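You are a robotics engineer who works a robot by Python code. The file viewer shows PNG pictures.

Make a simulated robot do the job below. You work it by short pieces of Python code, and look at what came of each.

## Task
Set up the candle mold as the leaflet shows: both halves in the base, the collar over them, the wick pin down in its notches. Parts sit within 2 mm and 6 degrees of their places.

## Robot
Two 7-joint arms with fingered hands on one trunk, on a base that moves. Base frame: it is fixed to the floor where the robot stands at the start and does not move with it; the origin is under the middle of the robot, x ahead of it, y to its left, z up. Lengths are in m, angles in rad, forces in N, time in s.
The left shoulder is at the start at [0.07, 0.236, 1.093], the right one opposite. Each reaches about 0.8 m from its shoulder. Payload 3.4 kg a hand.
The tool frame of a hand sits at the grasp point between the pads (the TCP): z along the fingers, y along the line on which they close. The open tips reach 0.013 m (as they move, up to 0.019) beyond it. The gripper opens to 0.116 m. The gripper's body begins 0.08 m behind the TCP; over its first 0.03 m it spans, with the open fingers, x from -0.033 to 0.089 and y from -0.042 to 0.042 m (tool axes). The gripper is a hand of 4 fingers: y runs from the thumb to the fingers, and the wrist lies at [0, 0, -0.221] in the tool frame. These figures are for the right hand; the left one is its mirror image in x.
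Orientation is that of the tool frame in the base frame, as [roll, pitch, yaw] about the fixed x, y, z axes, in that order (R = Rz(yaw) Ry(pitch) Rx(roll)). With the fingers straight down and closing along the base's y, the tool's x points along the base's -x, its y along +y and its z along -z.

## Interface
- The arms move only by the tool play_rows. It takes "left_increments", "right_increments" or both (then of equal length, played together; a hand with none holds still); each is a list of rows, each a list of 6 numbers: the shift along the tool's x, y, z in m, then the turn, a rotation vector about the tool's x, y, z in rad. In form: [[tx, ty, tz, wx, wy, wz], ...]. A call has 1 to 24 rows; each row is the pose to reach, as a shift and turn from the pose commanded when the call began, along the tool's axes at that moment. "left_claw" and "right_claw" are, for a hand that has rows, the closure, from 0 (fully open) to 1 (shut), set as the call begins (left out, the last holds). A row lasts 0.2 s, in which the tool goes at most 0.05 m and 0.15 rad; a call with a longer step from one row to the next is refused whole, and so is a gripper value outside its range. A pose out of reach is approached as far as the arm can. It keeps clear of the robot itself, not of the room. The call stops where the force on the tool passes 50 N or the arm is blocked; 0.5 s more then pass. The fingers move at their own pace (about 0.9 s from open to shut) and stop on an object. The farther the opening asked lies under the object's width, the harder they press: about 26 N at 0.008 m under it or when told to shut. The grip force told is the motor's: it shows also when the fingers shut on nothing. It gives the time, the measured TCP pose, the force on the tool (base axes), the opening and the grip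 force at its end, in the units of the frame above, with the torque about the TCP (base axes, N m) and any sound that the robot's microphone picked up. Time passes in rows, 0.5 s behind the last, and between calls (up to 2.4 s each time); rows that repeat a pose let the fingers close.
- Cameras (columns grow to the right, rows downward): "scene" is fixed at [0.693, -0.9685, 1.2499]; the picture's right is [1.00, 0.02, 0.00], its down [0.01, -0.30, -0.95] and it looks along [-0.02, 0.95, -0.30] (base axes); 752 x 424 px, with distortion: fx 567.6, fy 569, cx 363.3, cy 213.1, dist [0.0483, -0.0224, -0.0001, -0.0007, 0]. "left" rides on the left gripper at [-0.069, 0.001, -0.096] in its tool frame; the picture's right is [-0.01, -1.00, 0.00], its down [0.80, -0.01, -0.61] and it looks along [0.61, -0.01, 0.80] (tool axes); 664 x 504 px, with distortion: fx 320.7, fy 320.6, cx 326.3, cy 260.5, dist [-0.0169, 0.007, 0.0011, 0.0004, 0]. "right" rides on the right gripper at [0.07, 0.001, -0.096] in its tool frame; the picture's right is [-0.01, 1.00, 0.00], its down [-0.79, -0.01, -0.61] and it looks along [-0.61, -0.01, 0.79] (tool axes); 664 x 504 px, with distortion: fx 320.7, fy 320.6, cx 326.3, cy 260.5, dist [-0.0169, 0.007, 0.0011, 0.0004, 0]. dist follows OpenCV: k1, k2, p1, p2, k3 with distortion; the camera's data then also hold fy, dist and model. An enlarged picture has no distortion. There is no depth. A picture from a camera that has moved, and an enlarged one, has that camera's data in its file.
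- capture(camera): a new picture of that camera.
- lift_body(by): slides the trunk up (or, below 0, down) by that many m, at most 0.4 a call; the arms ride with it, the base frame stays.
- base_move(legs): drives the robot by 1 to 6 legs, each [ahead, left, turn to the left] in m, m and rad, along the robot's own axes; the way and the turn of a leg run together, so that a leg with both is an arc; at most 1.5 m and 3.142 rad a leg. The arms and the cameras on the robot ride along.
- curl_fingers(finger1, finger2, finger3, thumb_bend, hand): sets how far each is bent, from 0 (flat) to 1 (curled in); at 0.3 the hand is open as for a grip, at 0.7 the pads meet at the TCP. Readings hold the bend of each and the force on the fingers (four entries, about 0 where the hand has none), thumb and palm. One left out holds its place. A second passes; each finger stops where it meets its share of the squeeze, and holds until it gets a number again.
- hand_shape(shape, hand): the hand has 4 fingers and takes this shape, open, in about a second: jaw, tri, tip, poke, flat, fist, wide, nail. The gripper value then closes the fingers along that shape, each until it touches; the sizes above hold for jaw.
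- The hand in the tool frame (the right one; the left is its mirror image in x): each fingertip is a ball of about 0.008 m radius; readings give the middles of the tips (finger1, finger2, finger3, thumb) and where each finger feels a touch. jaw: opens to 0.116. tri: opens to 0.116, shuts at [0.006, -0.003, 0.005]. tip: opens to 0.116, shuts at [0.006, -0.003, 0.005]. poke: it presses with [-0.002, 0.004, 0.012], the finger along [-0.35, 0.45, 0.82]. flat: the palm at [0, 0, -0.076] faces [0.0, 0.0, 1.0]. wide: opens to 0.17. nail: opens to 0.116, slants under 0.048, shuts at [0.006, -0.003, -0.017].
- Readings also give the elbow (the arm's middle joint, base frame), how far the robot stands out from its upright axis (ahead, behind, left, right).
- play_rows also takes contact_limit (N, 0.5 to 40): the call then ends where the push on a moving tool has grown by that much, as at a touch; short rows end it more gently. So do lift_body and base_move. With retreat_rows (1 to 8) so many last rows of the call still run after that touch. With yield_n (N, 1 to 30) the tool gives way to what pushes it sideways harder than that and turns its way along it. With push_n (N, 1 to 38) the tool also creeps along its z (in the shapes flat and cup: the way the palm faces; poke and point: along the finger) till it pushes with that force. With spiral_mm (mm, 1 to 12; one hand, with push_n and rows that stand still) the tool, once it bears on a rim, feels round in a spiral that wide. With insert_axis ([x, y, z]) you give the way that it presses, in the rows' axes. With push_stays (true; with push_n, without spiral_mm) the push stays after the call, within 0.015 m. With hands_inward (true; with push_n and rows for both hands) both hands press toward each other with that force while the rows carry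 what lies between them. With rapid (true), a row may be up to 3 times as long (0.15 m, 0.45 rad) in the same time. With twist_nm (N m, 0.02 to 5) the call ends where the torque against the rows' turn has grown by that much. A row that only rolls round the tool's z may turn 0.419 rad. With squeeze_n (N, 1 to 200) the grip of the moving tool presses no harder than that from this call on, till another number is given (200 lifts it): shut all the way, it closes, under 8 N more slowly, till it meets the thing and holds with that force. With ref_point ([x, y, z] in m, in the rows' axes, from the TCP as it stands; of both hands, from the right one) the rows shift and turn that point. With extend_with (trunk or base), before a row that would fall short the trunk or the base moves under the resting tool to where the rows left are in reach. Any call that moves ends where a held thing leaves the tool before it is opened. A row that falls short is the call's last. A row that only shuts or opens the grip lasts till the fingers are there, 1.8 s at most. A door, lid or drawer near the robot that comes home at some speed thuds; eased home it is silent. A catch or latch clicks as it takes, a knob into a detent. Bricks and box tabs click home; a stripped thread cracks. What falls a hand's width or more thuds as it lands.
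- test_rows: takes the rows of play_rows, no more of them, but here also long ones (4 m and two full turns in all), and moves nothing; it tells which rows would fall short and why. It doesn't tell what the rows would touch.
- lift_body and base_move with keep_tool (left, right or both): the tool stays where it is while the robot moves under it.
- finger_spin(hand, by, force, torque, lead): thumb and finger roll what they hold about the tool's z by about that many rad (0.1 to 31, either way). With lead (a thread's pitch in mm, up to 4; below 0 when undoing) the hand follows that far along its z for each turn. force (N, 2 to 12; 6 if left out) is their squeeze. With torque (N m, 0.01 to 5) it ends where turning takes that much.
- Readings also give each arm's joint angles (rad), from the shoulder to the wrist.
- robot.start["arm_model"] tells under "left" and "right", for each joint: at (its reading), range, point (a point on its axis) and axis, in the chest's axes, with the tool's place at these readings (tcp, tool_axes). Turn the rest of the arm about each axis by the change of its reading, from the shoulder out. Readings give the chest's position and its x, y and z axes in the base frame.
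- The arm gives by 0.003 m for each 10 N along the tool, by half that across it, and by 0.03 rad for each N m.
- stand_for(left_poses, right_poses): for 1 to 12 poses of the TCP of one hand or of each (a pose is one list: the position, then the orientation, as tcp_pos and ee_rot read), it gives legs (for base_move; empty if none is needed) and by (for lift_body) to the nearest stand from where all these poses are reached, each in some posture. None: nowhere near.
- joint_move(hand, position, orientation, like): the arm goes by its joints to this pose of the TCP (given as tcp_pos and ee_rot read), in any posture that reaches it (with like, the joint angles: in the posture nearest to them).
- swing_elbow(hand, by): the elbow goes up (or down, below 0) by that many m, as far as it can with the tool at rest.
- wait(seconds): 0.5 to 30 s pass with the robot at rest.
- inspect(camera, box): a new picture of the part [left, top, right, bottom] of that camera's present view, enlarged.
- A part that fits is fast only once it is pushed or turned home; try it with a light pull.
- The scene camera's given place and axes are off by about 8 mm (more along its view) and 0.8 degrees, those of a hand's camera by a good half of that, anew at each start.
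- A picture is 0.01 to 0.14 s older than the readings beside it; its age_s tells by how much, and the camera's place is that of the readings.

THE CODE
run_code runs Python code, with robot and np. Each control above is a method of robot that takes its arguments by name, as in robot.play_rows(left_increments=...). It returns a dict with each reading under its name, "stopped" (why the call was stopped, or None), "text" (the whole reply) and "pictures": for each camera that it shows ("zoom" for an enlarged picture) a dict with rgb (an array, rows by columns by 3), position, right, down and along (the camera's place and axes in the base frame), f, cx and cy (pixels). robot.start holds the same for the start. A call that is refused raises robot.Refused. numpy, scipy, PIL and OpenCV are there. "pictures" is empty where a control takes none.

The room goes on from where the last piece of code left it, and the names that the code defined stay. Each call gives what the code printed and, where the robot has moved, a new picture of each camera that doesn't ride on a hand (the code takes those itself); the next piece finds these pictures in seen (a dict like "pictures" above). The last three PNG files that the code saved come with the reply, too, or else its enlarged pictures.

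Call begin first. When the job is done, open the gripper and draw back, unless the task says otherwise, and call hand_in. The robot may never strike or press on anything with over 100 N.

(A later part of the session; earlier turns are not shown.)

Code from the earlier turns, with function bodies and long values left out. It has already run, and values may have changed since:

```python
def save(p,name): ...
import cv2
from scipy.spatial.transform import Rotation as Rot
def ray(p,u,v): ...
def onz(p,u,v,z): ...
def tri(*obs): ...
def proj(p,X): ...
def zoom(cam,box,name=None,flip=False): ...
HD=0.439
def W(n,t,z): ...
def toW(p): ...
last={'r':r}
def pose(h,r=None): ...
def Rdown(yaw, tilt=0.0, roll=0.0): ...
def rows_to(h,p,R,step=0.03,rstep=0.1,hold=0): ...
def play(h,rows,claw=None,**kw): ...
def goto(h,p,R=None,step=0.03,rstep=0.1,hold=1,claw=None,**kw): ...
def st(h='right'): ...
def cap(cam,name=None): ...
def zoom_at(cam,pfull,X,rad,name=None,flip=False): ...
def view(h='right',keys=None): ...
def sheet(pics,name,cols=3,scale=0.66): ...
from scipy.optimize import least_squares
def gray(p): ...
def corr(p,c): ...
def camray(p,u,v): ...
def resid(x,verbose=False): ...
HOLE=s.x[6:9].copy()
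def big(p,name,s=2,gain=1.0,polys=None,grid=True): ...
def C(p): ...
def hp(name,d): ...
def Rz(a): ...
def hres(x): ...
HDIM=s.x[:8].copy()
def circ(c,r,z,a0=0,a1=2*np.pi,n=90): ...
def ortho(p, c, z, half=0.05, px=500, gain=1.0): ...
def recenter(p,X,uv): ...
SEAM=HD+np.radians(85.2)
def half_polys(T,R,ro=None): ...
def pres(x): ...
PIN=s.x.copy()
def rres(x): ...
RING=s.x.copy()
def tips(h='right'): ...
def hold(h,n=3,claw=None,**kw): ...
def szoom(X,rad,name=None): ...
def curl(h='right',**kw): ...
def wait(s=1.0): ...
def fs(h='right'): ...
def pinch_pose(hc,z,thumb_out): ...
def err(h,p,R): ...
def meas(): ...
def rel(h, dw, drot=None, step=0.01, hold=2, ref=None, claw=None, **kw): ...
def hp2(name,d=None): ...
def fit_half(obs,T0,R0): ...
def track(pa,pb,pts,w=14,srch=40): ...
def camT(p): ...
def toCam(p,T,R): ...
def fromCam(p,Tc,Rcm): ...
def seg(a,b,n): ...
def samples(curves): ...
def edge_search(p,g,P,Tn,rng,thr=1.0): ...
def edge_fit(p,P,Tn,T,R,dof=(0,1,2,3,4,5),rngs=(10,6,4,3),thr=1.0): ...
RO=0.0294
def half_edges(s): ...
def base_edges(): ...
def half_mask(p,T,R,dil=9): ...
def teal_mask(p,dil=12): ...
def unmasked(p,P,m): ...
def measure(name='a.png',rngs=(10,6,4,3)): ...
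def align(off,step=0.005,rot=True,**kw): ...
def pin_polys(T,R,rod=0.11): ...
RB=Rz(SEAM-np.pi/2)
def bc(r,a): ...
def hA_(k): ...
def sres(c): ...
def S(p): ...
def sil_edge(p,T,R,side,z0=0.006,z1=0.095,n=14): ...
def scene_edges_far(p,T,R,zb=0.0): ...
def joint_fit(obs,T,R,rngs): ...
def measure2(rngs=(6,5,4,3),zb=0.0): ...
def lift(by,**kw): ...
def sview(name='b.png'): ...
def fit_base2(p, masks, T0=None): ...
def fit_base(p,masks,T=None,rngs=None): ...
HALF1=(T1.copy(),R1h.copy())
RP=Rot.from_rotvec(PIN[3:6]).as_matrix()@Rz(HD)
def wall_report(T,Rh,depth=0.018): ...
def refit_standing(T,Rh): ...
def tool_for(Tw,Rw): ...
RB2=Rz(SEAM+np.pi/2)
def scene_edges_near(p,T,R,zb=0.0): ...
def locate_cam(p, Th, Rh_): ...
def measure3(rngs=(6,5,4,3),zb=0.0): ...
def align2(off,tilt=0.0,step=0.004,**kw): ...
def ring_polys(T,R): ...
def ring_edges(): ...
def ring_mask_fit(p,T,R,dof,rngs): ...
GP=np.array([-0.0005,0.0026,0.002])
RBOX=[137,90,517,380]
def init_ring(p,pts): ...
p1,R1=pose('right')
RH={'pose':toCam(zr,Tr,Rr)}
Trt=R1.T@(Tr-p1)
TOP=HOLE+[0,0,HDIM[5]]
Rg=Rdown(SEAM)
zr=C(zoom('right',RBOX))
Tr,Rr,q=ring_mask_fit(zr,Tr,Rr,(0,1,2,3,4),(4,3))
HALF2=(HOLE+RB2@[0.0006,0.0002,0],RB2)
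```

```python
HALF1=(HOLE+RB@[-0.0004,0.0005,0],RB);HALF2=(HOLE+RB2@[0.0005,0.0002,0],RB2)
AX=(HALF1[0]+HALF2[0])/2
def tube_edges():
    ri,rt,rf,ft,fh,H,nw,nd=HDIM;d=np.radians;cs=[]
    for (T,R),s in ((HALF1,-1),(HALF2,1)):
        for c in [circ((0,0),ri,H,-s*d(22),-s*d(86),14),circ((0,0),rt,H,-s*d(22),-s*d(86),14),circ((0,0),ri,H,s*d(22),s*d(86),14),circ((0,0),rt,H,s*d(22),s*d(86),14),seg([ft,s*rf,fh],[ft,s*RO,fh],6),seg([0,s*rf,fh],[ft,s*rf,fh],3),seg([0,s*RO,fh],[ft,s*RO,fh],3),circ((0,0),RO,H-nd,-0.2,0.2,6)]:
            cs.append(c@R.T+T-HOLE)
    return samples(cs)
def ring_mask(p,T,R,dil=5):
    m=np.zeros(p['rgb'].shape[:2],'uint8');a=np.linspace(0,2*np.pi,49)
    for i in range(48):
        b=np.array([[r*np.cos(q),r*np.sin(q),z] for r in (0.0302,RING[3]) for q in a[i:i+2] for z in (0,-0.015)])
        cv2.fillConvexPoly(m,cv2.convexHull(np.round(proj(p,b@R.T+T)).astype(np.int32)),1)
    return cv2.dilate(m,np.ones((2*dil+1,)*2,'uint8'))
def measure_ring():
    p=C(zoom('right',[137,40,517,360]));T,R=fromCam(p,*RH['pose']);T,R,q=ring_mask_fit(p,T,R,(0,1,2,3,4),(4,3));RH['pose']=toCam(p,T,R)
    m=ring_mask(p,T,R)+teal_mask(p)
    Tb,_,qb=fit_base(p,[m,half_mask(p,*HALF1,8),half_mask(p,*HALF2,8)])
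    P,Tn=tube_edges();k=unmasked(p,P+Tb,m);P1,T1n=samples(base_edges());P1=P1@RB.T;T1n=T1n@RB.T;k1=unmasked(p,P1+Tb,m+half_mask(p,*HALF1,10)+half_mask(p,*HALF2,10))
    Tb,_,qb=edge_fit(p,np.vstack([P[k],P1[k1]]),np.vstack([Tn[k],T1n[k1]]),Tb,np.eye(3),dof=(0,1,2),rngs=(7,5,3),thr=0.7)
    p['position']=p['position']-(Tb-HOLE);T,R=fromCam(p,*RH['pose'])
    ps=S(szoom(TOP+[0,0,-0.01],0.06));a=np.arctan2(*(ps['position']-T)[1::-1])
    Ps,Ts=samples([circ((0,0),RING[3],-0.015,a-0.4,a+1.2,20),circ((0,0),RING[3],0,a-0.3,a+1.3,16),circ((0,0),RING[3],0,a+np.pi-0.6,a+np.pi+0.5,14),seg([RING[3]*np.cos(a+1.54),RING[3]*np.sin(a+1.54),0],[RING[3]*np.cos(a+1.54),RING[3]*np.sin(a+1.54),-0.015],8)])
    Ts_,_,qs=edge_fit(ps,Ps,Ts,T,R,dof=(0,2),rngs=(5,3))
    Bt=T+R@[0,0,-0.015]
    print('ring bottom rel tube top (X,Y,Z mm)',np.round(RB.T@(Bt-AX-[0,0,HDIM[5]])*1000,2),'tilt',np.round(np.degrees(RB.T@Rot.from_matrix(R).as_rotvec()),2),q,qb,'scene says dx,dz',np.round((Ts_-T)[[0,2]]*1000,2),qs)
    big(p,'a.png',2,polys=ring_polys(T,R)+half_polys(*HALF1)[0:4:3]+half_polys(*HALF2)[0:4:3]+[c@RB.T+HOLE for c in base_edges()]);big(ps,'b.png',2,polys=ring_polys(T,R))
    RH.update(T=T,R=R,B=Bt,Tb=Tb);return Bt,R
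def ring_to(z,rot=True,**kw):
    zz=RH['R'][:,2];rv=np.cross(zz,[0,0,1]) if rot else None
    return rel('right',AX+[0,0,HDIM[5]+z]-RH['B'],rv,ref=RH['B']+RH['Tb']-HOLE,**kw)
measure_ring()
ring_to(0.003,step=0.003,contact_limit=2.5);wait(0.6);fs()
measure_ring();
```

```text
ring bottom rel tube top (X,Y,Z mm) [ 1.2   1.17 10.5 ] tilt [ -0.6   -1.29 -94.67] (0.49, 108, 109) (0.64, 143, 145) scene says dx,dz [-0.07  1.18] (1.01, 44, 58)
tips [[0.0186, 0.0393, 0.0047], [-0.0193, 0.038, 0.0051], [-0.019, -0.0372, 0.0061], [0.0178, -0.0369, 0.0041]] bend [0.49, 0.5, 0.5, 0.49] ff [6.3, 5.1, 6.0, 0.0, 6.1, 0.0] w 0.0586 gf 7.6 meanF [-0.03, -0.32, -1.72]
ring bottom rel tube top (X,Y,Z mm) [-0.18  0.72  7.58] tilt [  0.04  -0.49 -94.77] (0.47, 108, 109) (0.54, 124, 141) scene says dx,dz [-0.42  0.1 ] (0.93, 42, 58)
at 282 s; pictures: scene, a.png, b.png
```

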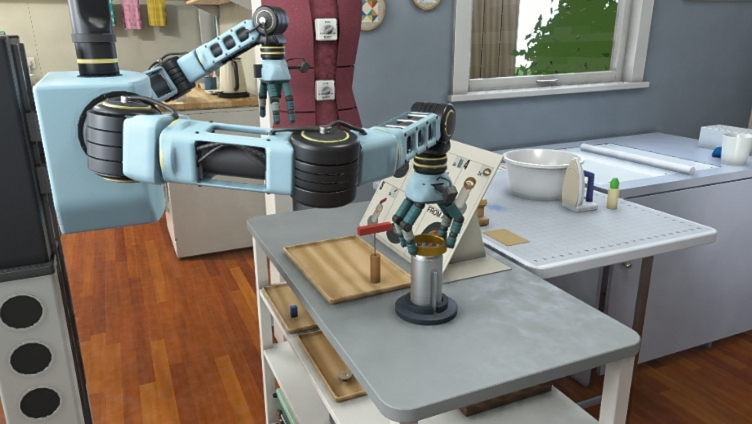

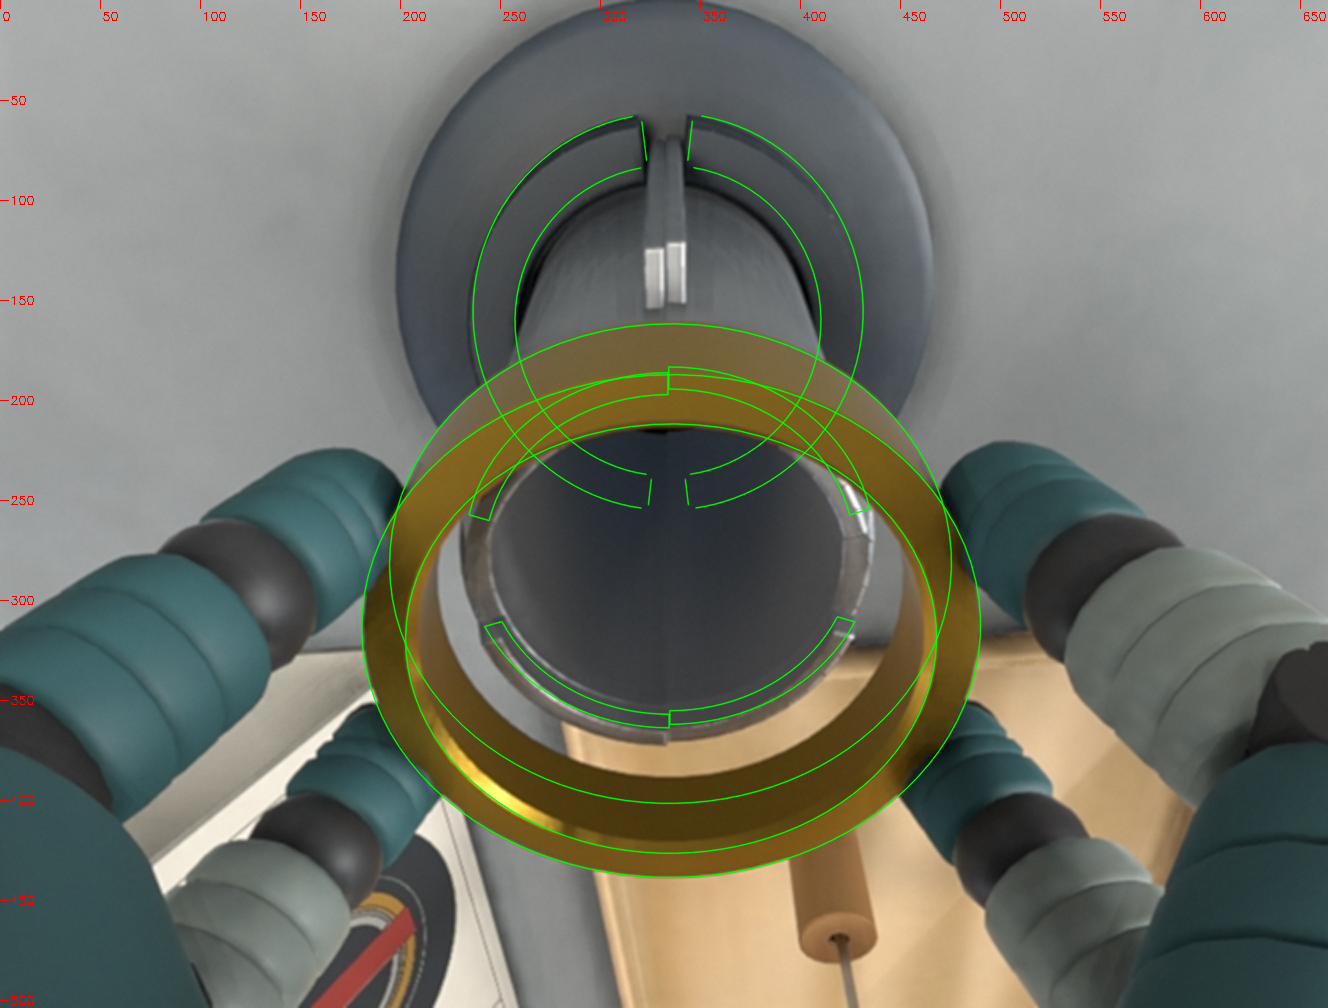

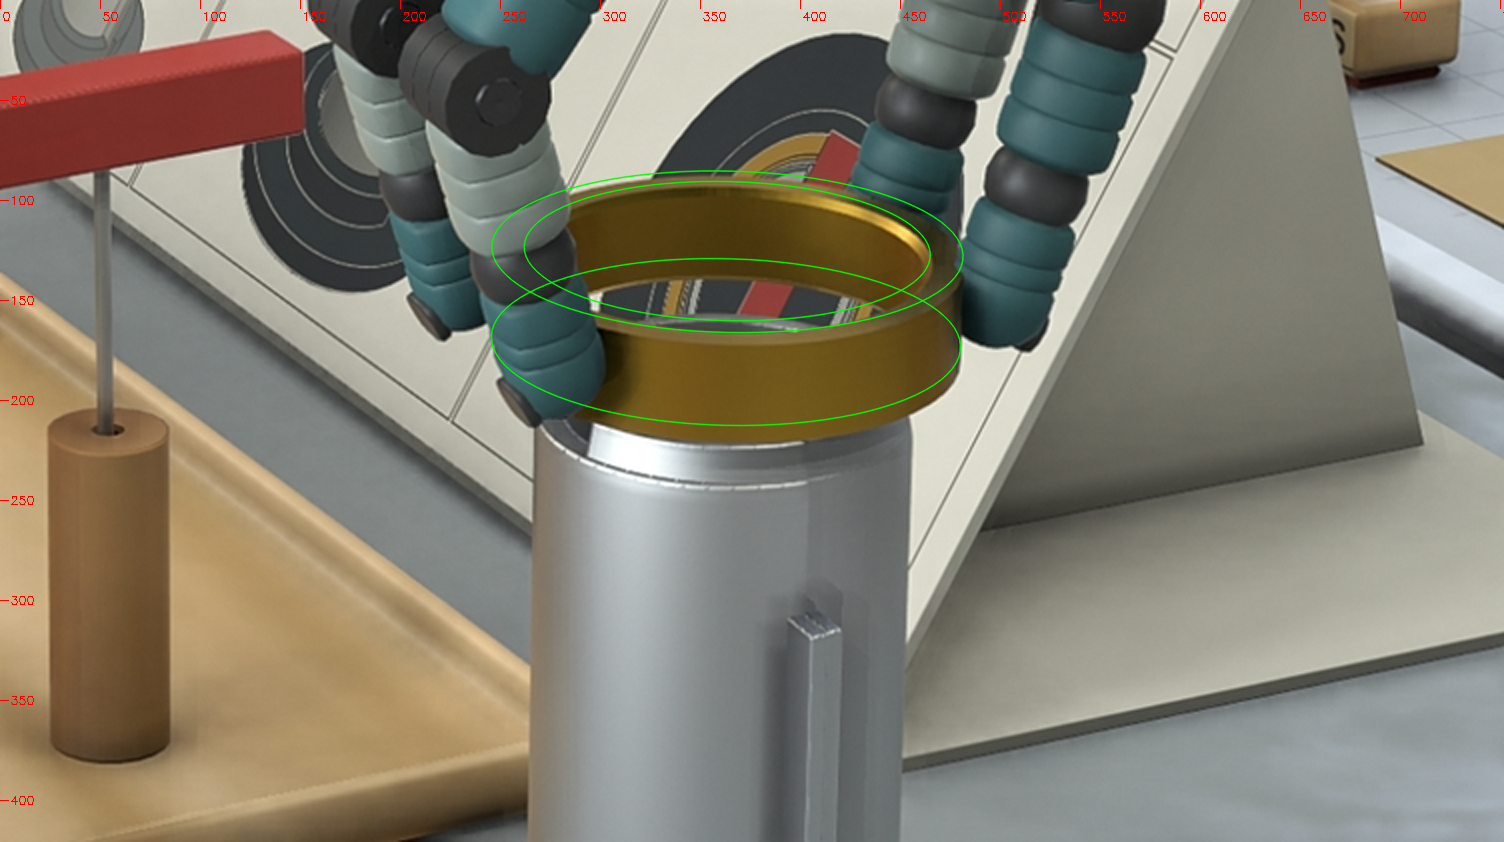

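```python
RB2OX=[137,40,517,360]
def H1(k): return HALF1[0]+HALF1[1]@hp2(k)
def H2(k): return HALF2[0]+HALF2[1]@hp2(k)
tp=[(H1('fb-'),(322.5,124.5)),(H1('fs-'),(331.5,124)),(H1('rt-'),(323,154)),(H2('fs+'),(333.5,121.5)),(H2('fb+'),(342.5,121)),(H2('rt+'),(343,151)),(H1('to+'),(333,372.5)),(H2('to-'),(334,370.5)),(bc(.0412,-83.2),(319,62)),(bc(.0412,-96.8),(346,61)),(H2('ni-'),(416.5,316.5)),(H2('no-'),(426.5,318.5)),(H1('ni+'),(249,319.5)),(H1('no+'),(240.5,321.5))]
def measure_ring2(tp=None,T0=None):
    p=C(zoom('right',RB2OX));T,R=fromCam(p,*RH['pose']);T,R,q=ring_mask_fit(p,T,R,(0,1,2,3,4),(4,3));RH['pose']=toCam(p,T,R)
    if tp is not None:
        s=least_squares(lambda x:np.concatenate([proj(p,X+x)[0]-uv for X,uv in tp]),np.zeros(3),x_scale=0.001,loss='soft_l1');d=s.x;print(np.round(s.fun,1))
    else: d=T-T0
    m=ring_mask(p,T,R)+teal_mask(p);P,Tn=tube_edges();k=unmasked(p,P+HOLE+d,m)
    Tb,_,qb=edge_fit(p,P[k],Tn[k],HOLE+d,np.eye(3),dof=(0,1,2),rngs=(3,2.5),thr=0.7);print('refine',(Tb-HOLE-d)*1000)
    p['position']=p['position']-(Tb-HOLE);T,R=fromCam(p,*RH['pose']);Bt=T+R@[0,0,-0.015]
    print('ring bottom rel tube top (X,Y,Z mm)',np.round(RB.T@(Bt-AX-[0,0,HDIM[5]])*1000,2),'axis',np.round(np.degrees(RB.T@R[:,2]),2),q,qb)
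    ps=S(szoom(TOP+[0,0,-0.01],0.06))
    big(p,'a.png',2,polys=ring_polys(T,R)+half_polys(*HALF1)[0:4:3]+half_polys(*HALF2)[0:4:3]+[c@RB.T+HOLE for c in base_edges()]);big(ps,'b.png',2,polys=ring_polys(T,R)+half_polys(*HALF1)[0:4:3]+half_polys(*HALF2)[0:4:3])
    RH.update(T=T,R=R,B=Bt,Tb=Tb)
measure_ring2(tp)
```

```text
[ 1.7 -1.   1.  -0.5  1.6  0.3 -0.7 -0.8 -1.4 -0.3 -2.1  0.7  0.1 -0.1 -0.6  0.2  0.2  2.4 -0.8  3.3  0.6  1.2  0.6 -0.8  0.4  0.5 -1.1 -1.5]
refine [ 0.1565  0.132  -0.56  ]
ring bottom rel tube top (X,Y,Z mm) [-0.68 -1.52  6.42] axis [-0.37  0.28 57.29] (0.5, 108, 109) (0.66, 94, 94)
at 282 s; pictures: a.png, b.png
```

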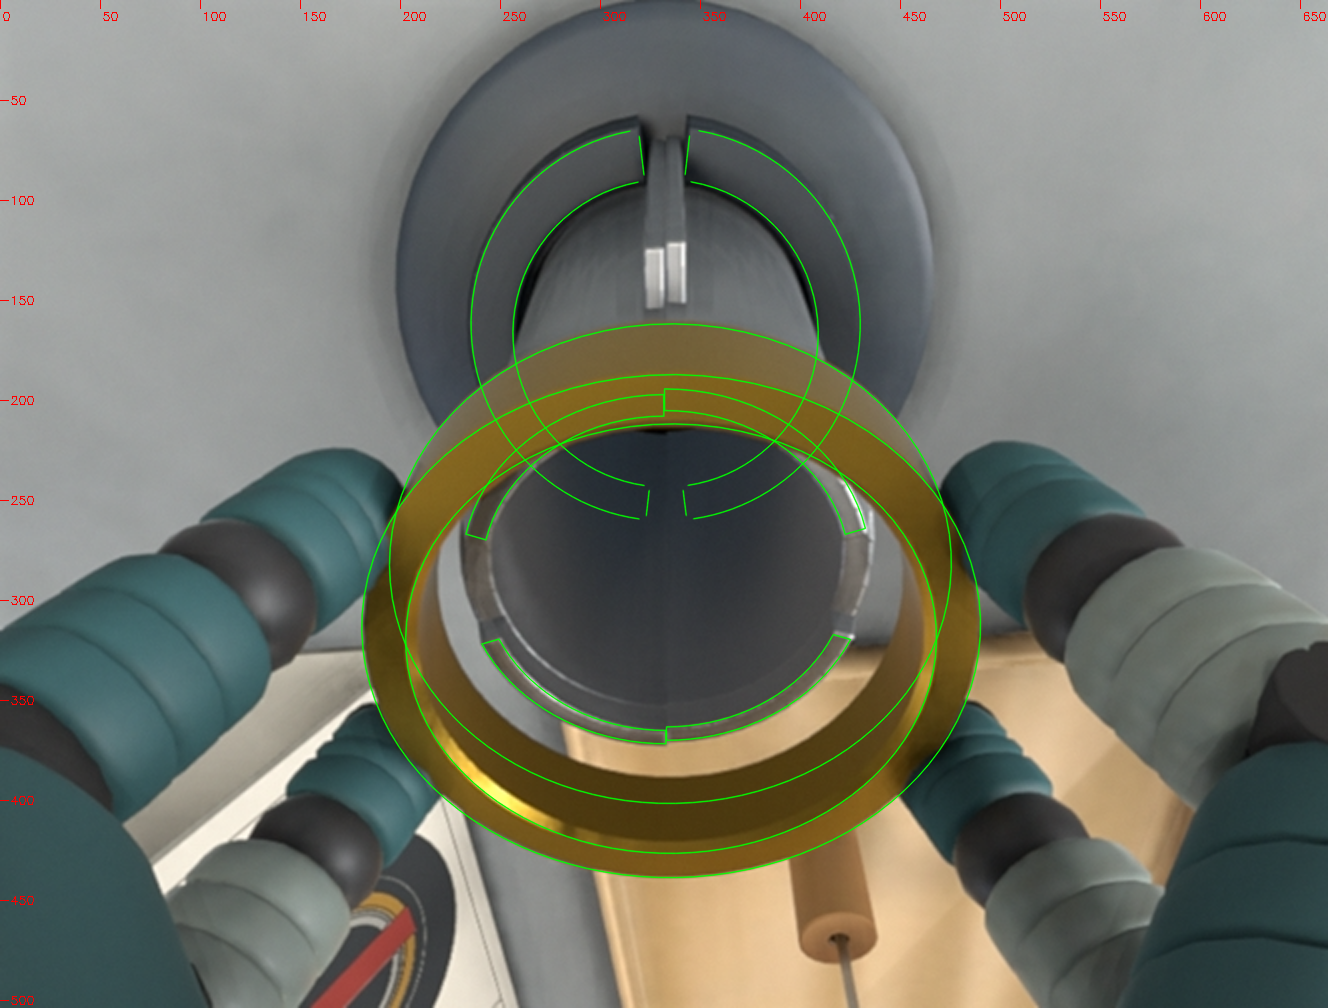

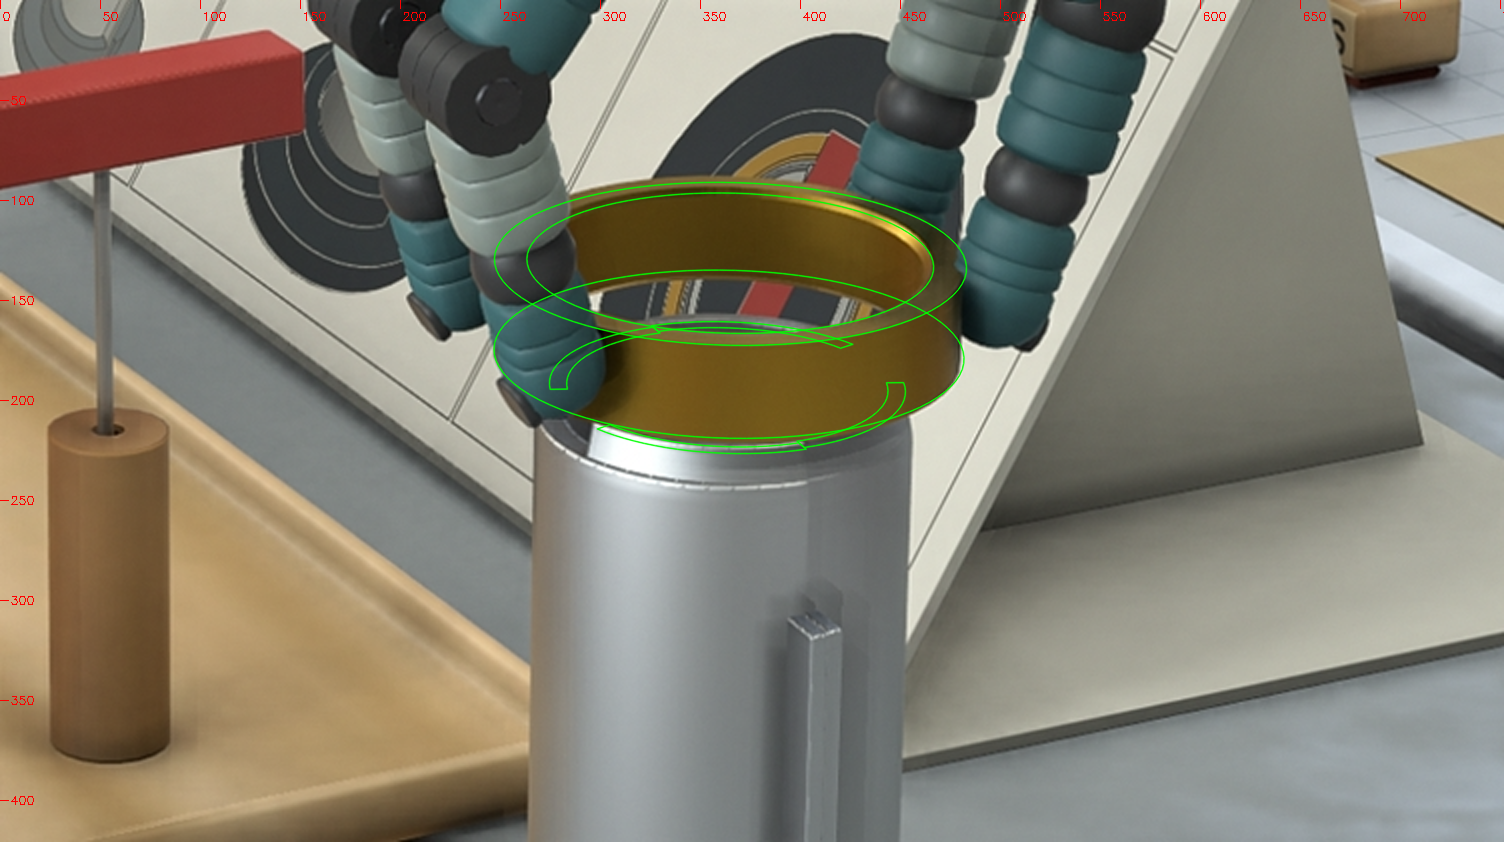

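```python
d=RB@[0.0009,0.0011,-0.002];rel('right',d,step=0.001,contact_limit=2.5);T0=RH['T']+d
rel('right',[0,0,-0.008],step=0.0012,contact_limit=2.5);wait(0.6);st();fs();T0=T0+[0,0,-0.008]
measure_ring2(None,T0)
```

```text
right W [ 0.7293 -0.3184  0.8731] pos [0.7955, 0.0218, 0.8731] rot [3.139, 0.016, -1.214] F [-0.1, -0.3, -2.5] T [0.0, -0.01, -0.02] w 0.0586 gf 7.8 q [1.415, 0.665, -1.388, 1.321, -1.698, 1.614, 0.721]
tips [[0.0186, 0.0393, 0.0047], [-0.0193, 0.038, 0.0051], [-0.019, -0.0372, 0.0061], [0.0178, -0.0369, 0.0041]] bend [0.49, 0.5, 0.5, 0.49] ff [6.1, 5.2, 6.2, 0.1, 6.1, 0.1] w 0.0586 gf 7.8 meanF [0.41, 0.05, -1.46]
refine [-0.8783  0.7355  0.3014]
ring bottom rel tube top (X,Y,Z mm) [ 0.73 -1.34 -3.88] axis [-0.19  0.01 57.3 ] (0.31, 107, 109) (0.31, 39, 39)
at 286 s; pictures: scene, a.png, b.png
```

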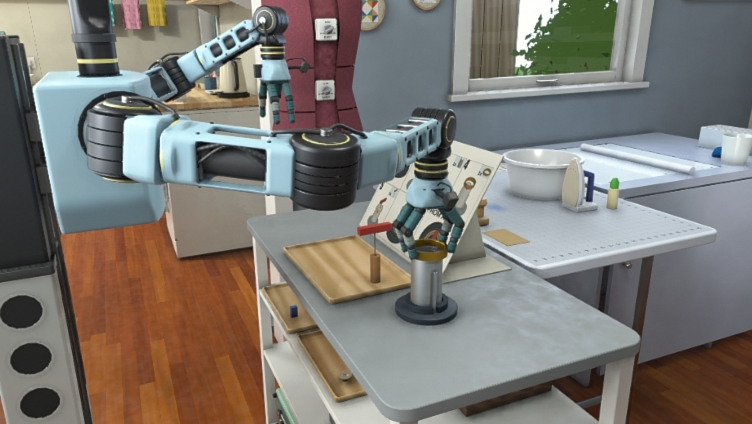

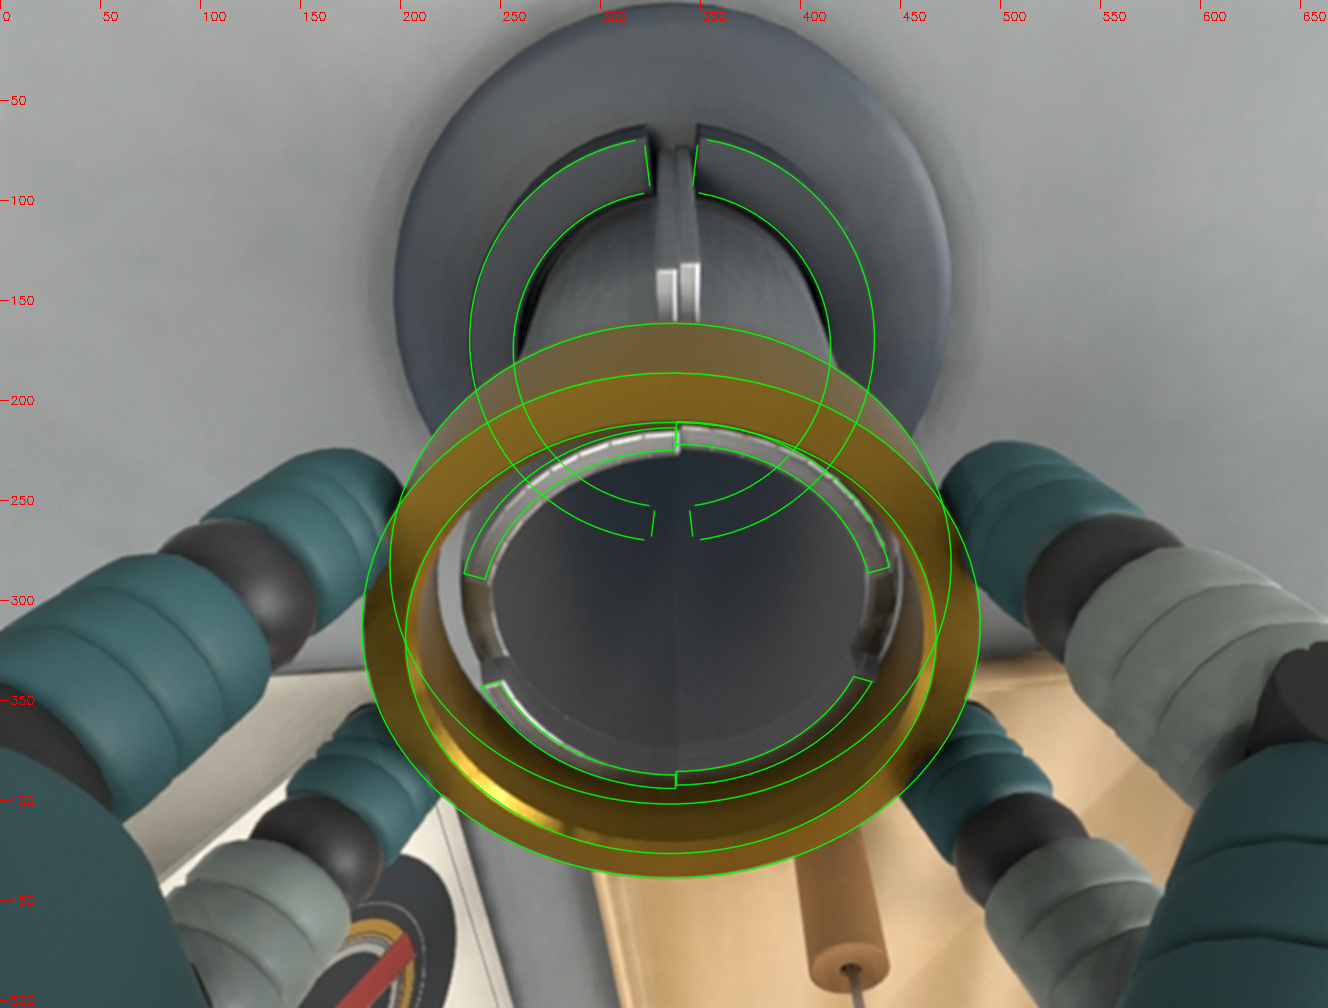

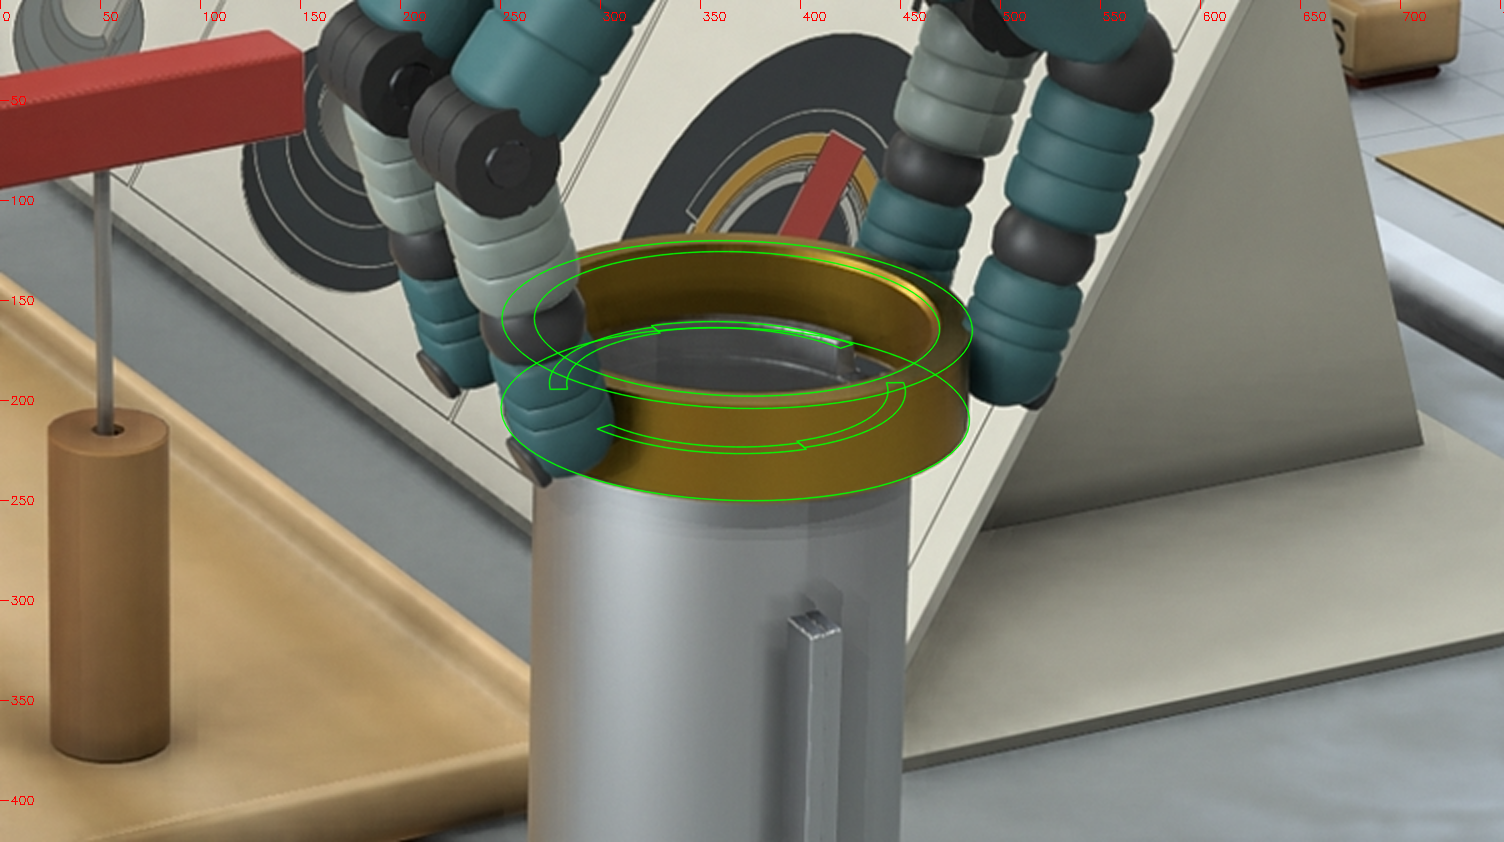

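```python
d=RB@[-0.0009,0.0009,0];rel('right',d,step=0.001);T0=RH['T']+d
rel('right',[0,0,-0.012],step=0.0015,contact_limit=3);wait(0.6);st();fs();T0=T0+[0,0,-0.012]
measure_ring2(None,T0)
```

```text
right W [ 0.7299 -0.317   0.8626] pos [0.7954, 0.0233, 0.8626] rot [3.139, 0.016, -1.214] F [-0.4, 0.8, -1.8] T [0.0, -0.01, -0.04] w 0.0586 gf 7.2 q [1.395, 0.665, -1.395, 1.323, -1.709, 1.59, 0.724]
tips [[0.0186, 0.0393, 0.0047], [-0.0193, 0.038, 0.0051], [-0.019, -0.0372, 0.0061], [0.0178, -0.0369, 0.0041]] bend [0.49, 0.5, 0.5, 0.49] ff [6.0, 5.4, 6.2, 0.0, 6.0, 0.0] w 0.0586 gf 7.2 meanF [-0.15, 0.49, -1.48]
refine [ 0.1179 -0.2652  1.2978]
ring bottom rel tube top (X,Y,Z mm) [ -0.16  -0.12 -17.18] axis [-0.27 -0.1  57.3 ] (0.12, 109, 109) (0.52, 63, 63)
at 290 s; pictures: scene, a.png, b.png
```

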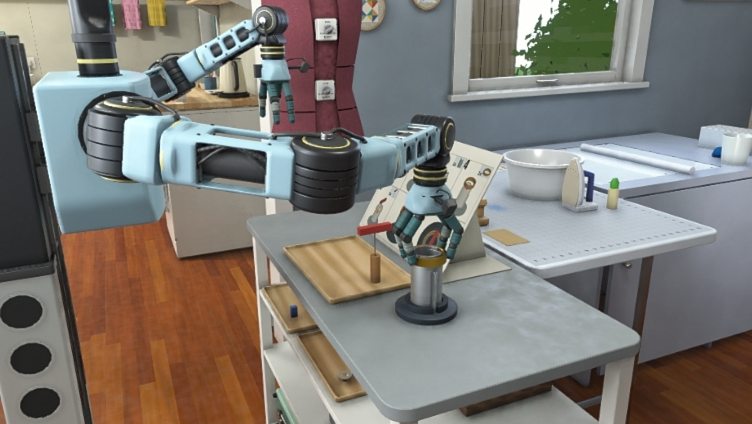

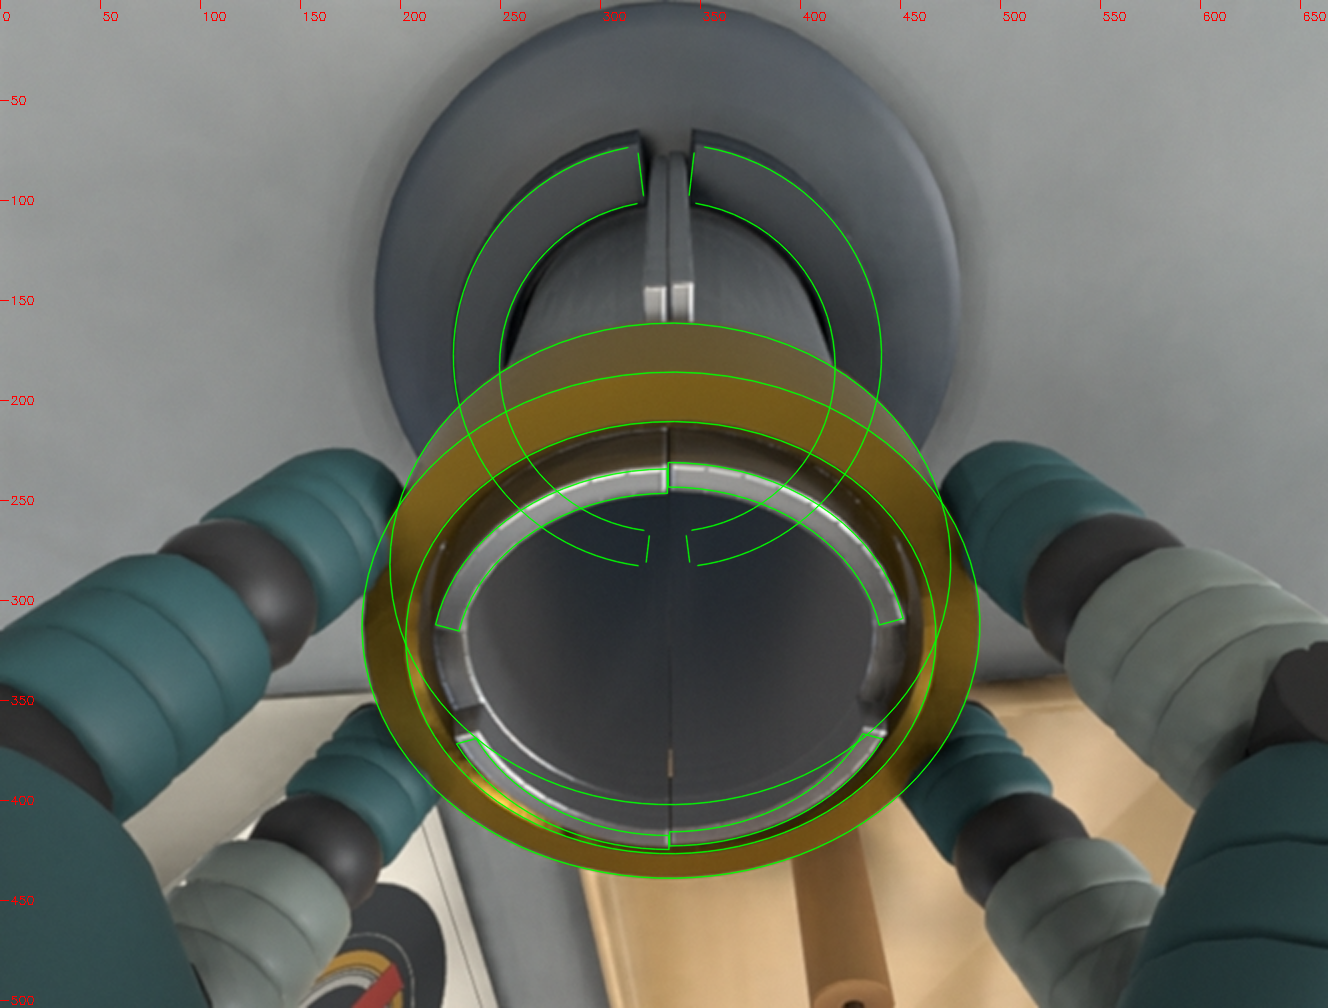

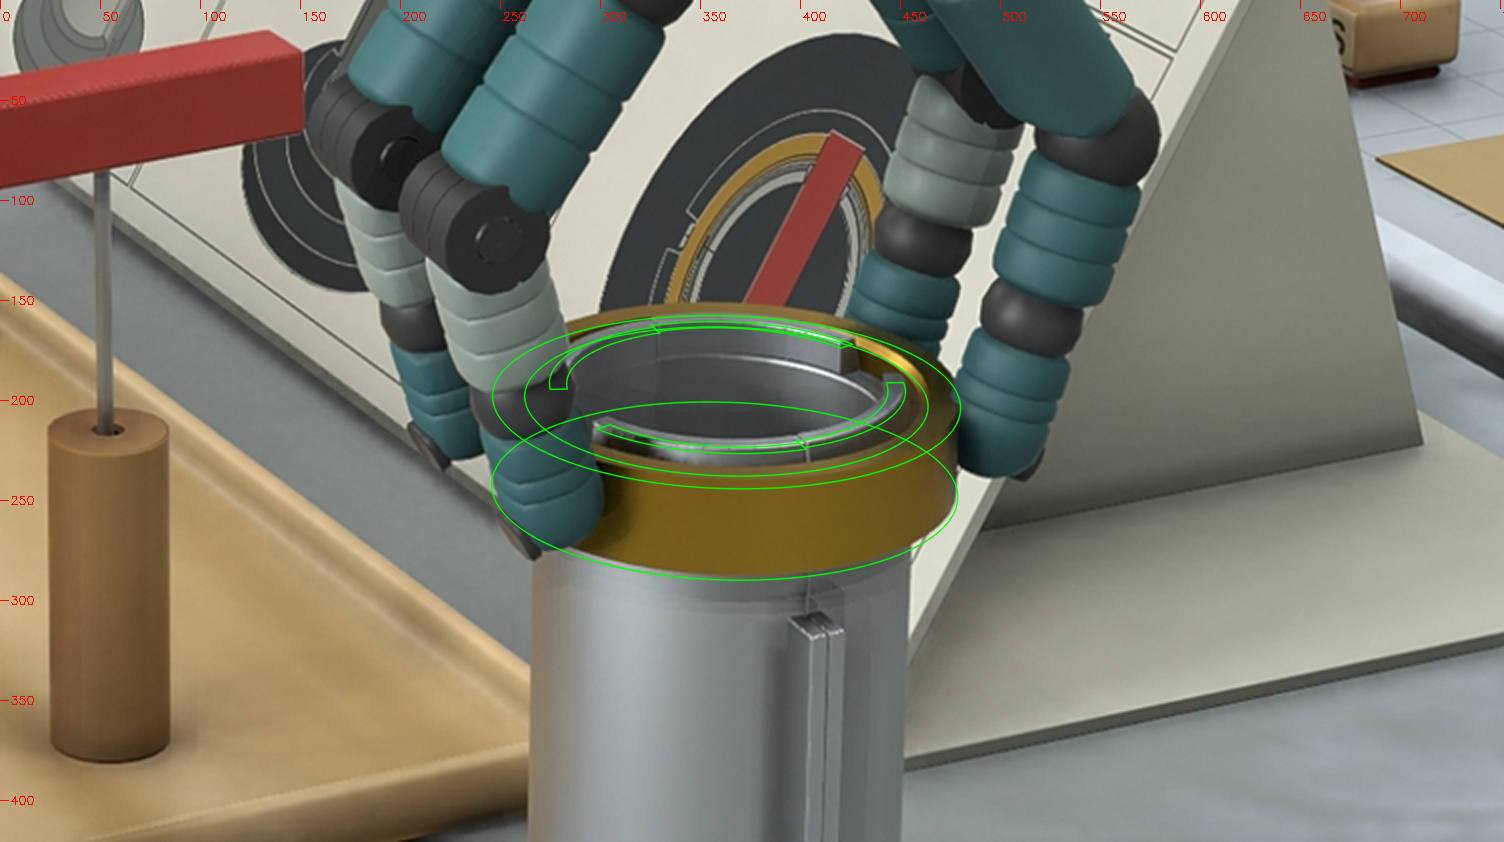

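```python
rel('right',[0,0,-0.009],step=0.0015,contact_limit=3);wait(0.6);st();fs()
for k in range(4):
    if last['r']['right_mean force'][2]<-0.2:
        rel('right',[0,0,-0.0012],step=0.0006,contact_limit=2.5);wait(0.8);st();fs()
big(szoom(TOP+[0,0,-0.02],0.06),'b.png',2);zoom('right',RB2OX,'a.png');
```

```text
right W [ 0.7284 -0.3182  0.8525] pos [0.7946, 0.0216, 0.8525] rot [3.139, 0.016, -1.214] F [0.5, 1.1, -1.1] T [-0.02, 0.0, 0.0] w 0.0586 gf 7.5 q [1.381, 0.663, -1.4, 1.319, -1.716, 1.574, 0.723]
tips [[0.0186, 0.0393, 0.0047], [-0.0193, 0.038, 0.0051], [-0.019, -0.0372, 0.0061], [0.0178, -0.0369, 0.0041]] bend [0.49, 0.5, 0.5, 0.49] ff [6.3, 5.3, 6.2, 0.0, 6.1, 0.0] w 0.0586 gf 7.5 meanF [-0.09, 0.29, -1.88]
right W [ 0.7278 -0.3176  0.8523] pos [0.7938, 0.0219, 0.8523] rot [3.139, 0.016, -1.214] F [0.4, 1.4, -0.7] T [0.0, -0.03, 0.02] w 0.0586 gf 6.8 q [1.379, 0.663, -1.4, 1.319, -1.717, 1.573, 0.723]
tips [[0.0186, 0.0393, 0.0047], [-0.0193, 0.038, 0.0051], [-0.019, -0.0372, 0.0061], [0.0178, -0.0369, 0.0041]] bend [0.49, 0.5, 0.5, 0.49] ff [6.1, 5.3, 6.3, 0.0, 6.0, 0.0] w 0.0586 gf 6.8 meanF [-0.43, 0.57, -1.63]
right W [ 0.7284 -0.3166  0.8507] pos [0.7939, 0.023, 0.8507] rot [3.139, 0.014, -1.214] F [0.5, -1.4, 0.8] T [-0.01, 0.0, -0.01] w 0.0586 gf 7.2 q [1.379, 0.656, -1.401, 1.312, -1.719, 1.571, 0.723]
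tips [[0.0186, 0.0393, 0.0047], [-0.0193, 0.038, 0.0051], [-0.019, -0.0372, 0.0061], [0.0178, -0.0369, 0.0041]] bend [0.49, 0.5, 0.5, 0.49] ff [6.6, 4.9, 5.8, 0.0, 6.5, 0.0] w 0.0586 gf 7.2 meanF [0.85, -1.51, 1.04]
at 296 s; pictures: scene, b.png, a.png
```

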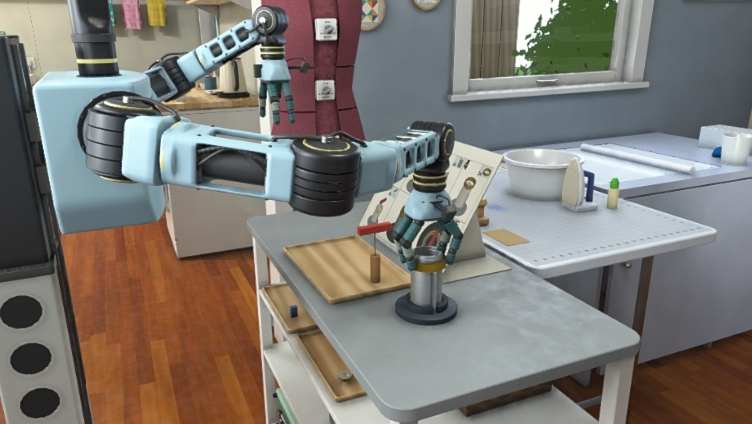

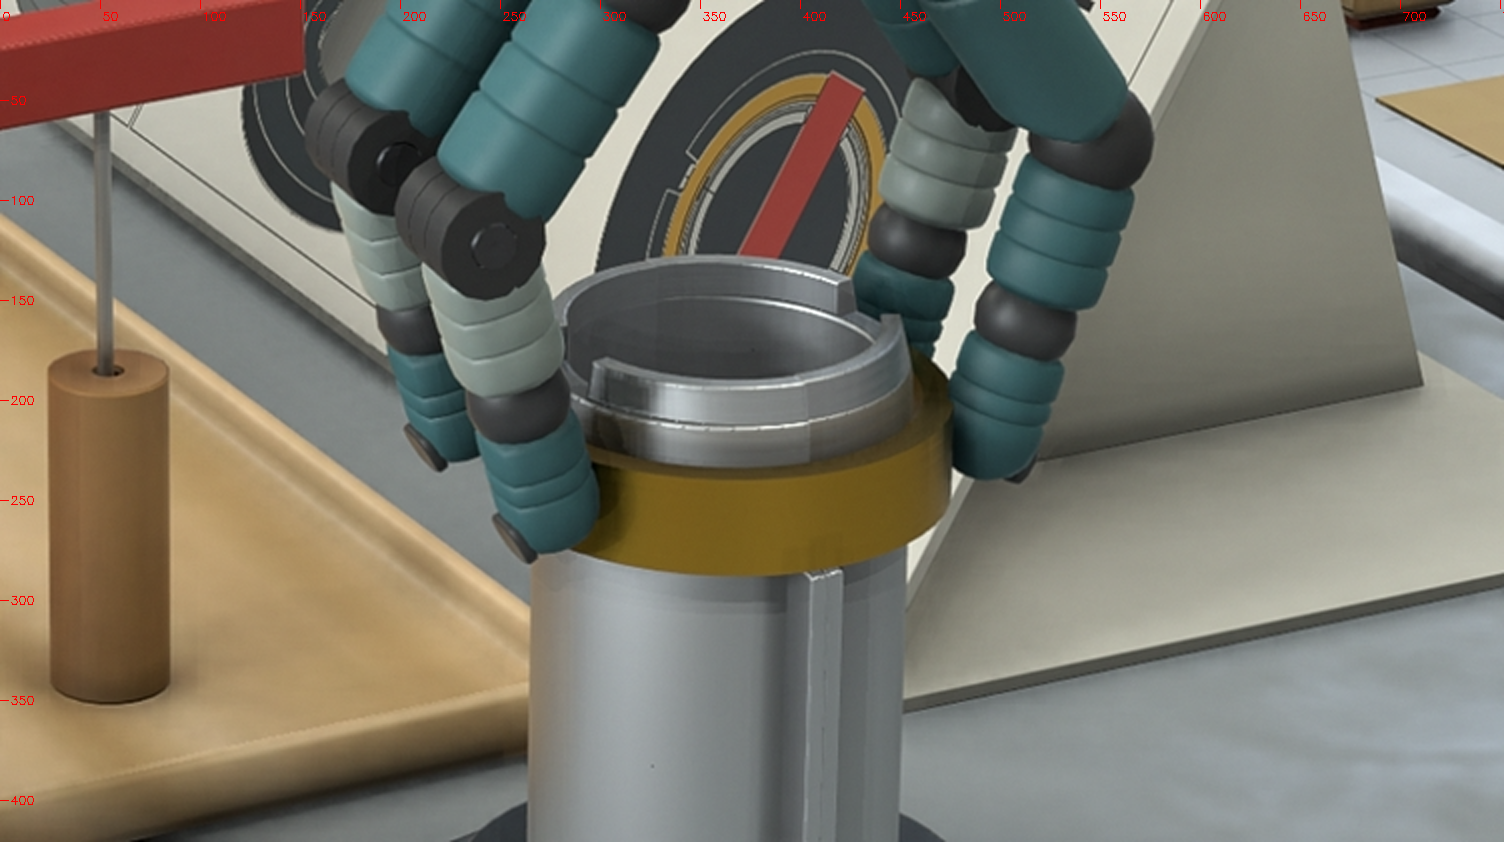

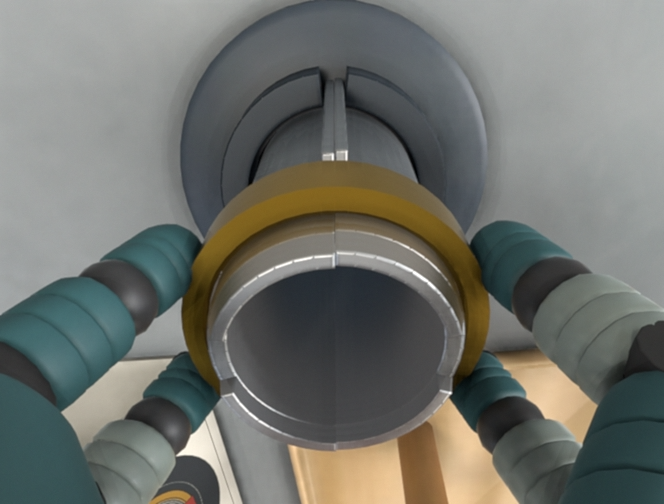

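```python
hold('right',4,0.46);hold('right',4,0.3);fs()
rel('right',[0,0,0.09],step=0.008,contact_limit=3)
goto('right',W(0.725,-0.31,0.95),Rdown(SEAM),0.015,0.06,hold=3,claw=0.0)
pf=cap('right'); zt=zoom_at('right',pf,HOLE+[0,0,0.06],0.06);big(zt,'a.png',2,1.2)
big(szoom(HOLE+[0,0,0.06],0.085),'b.png',2,1.2)
zp=zoom_at('right',pf,PIN[:3]-[0,0,0.03],0.06);big(C(zp),'c.png',1,polys=pin_polys(PIN[:3],RP))
```

```text
tips [[0.0188, 0.0491, 0.0055], [-0.0187, 0.0481, 0.0048], [-0.0187, -0.0479, 0.0053], [0.0192, -0.0493, 0.0033]] bend [0.42, 0.42, 0.42, 0.43] ff [0.1, 0.1, 0.0, 0.0, 0.0, 0.0] w 0.0806 gf 0.0 meanF [0.09, -0.05, 0.11]
at 304 s; pictures: scene, a.png, b.png, c.png
```

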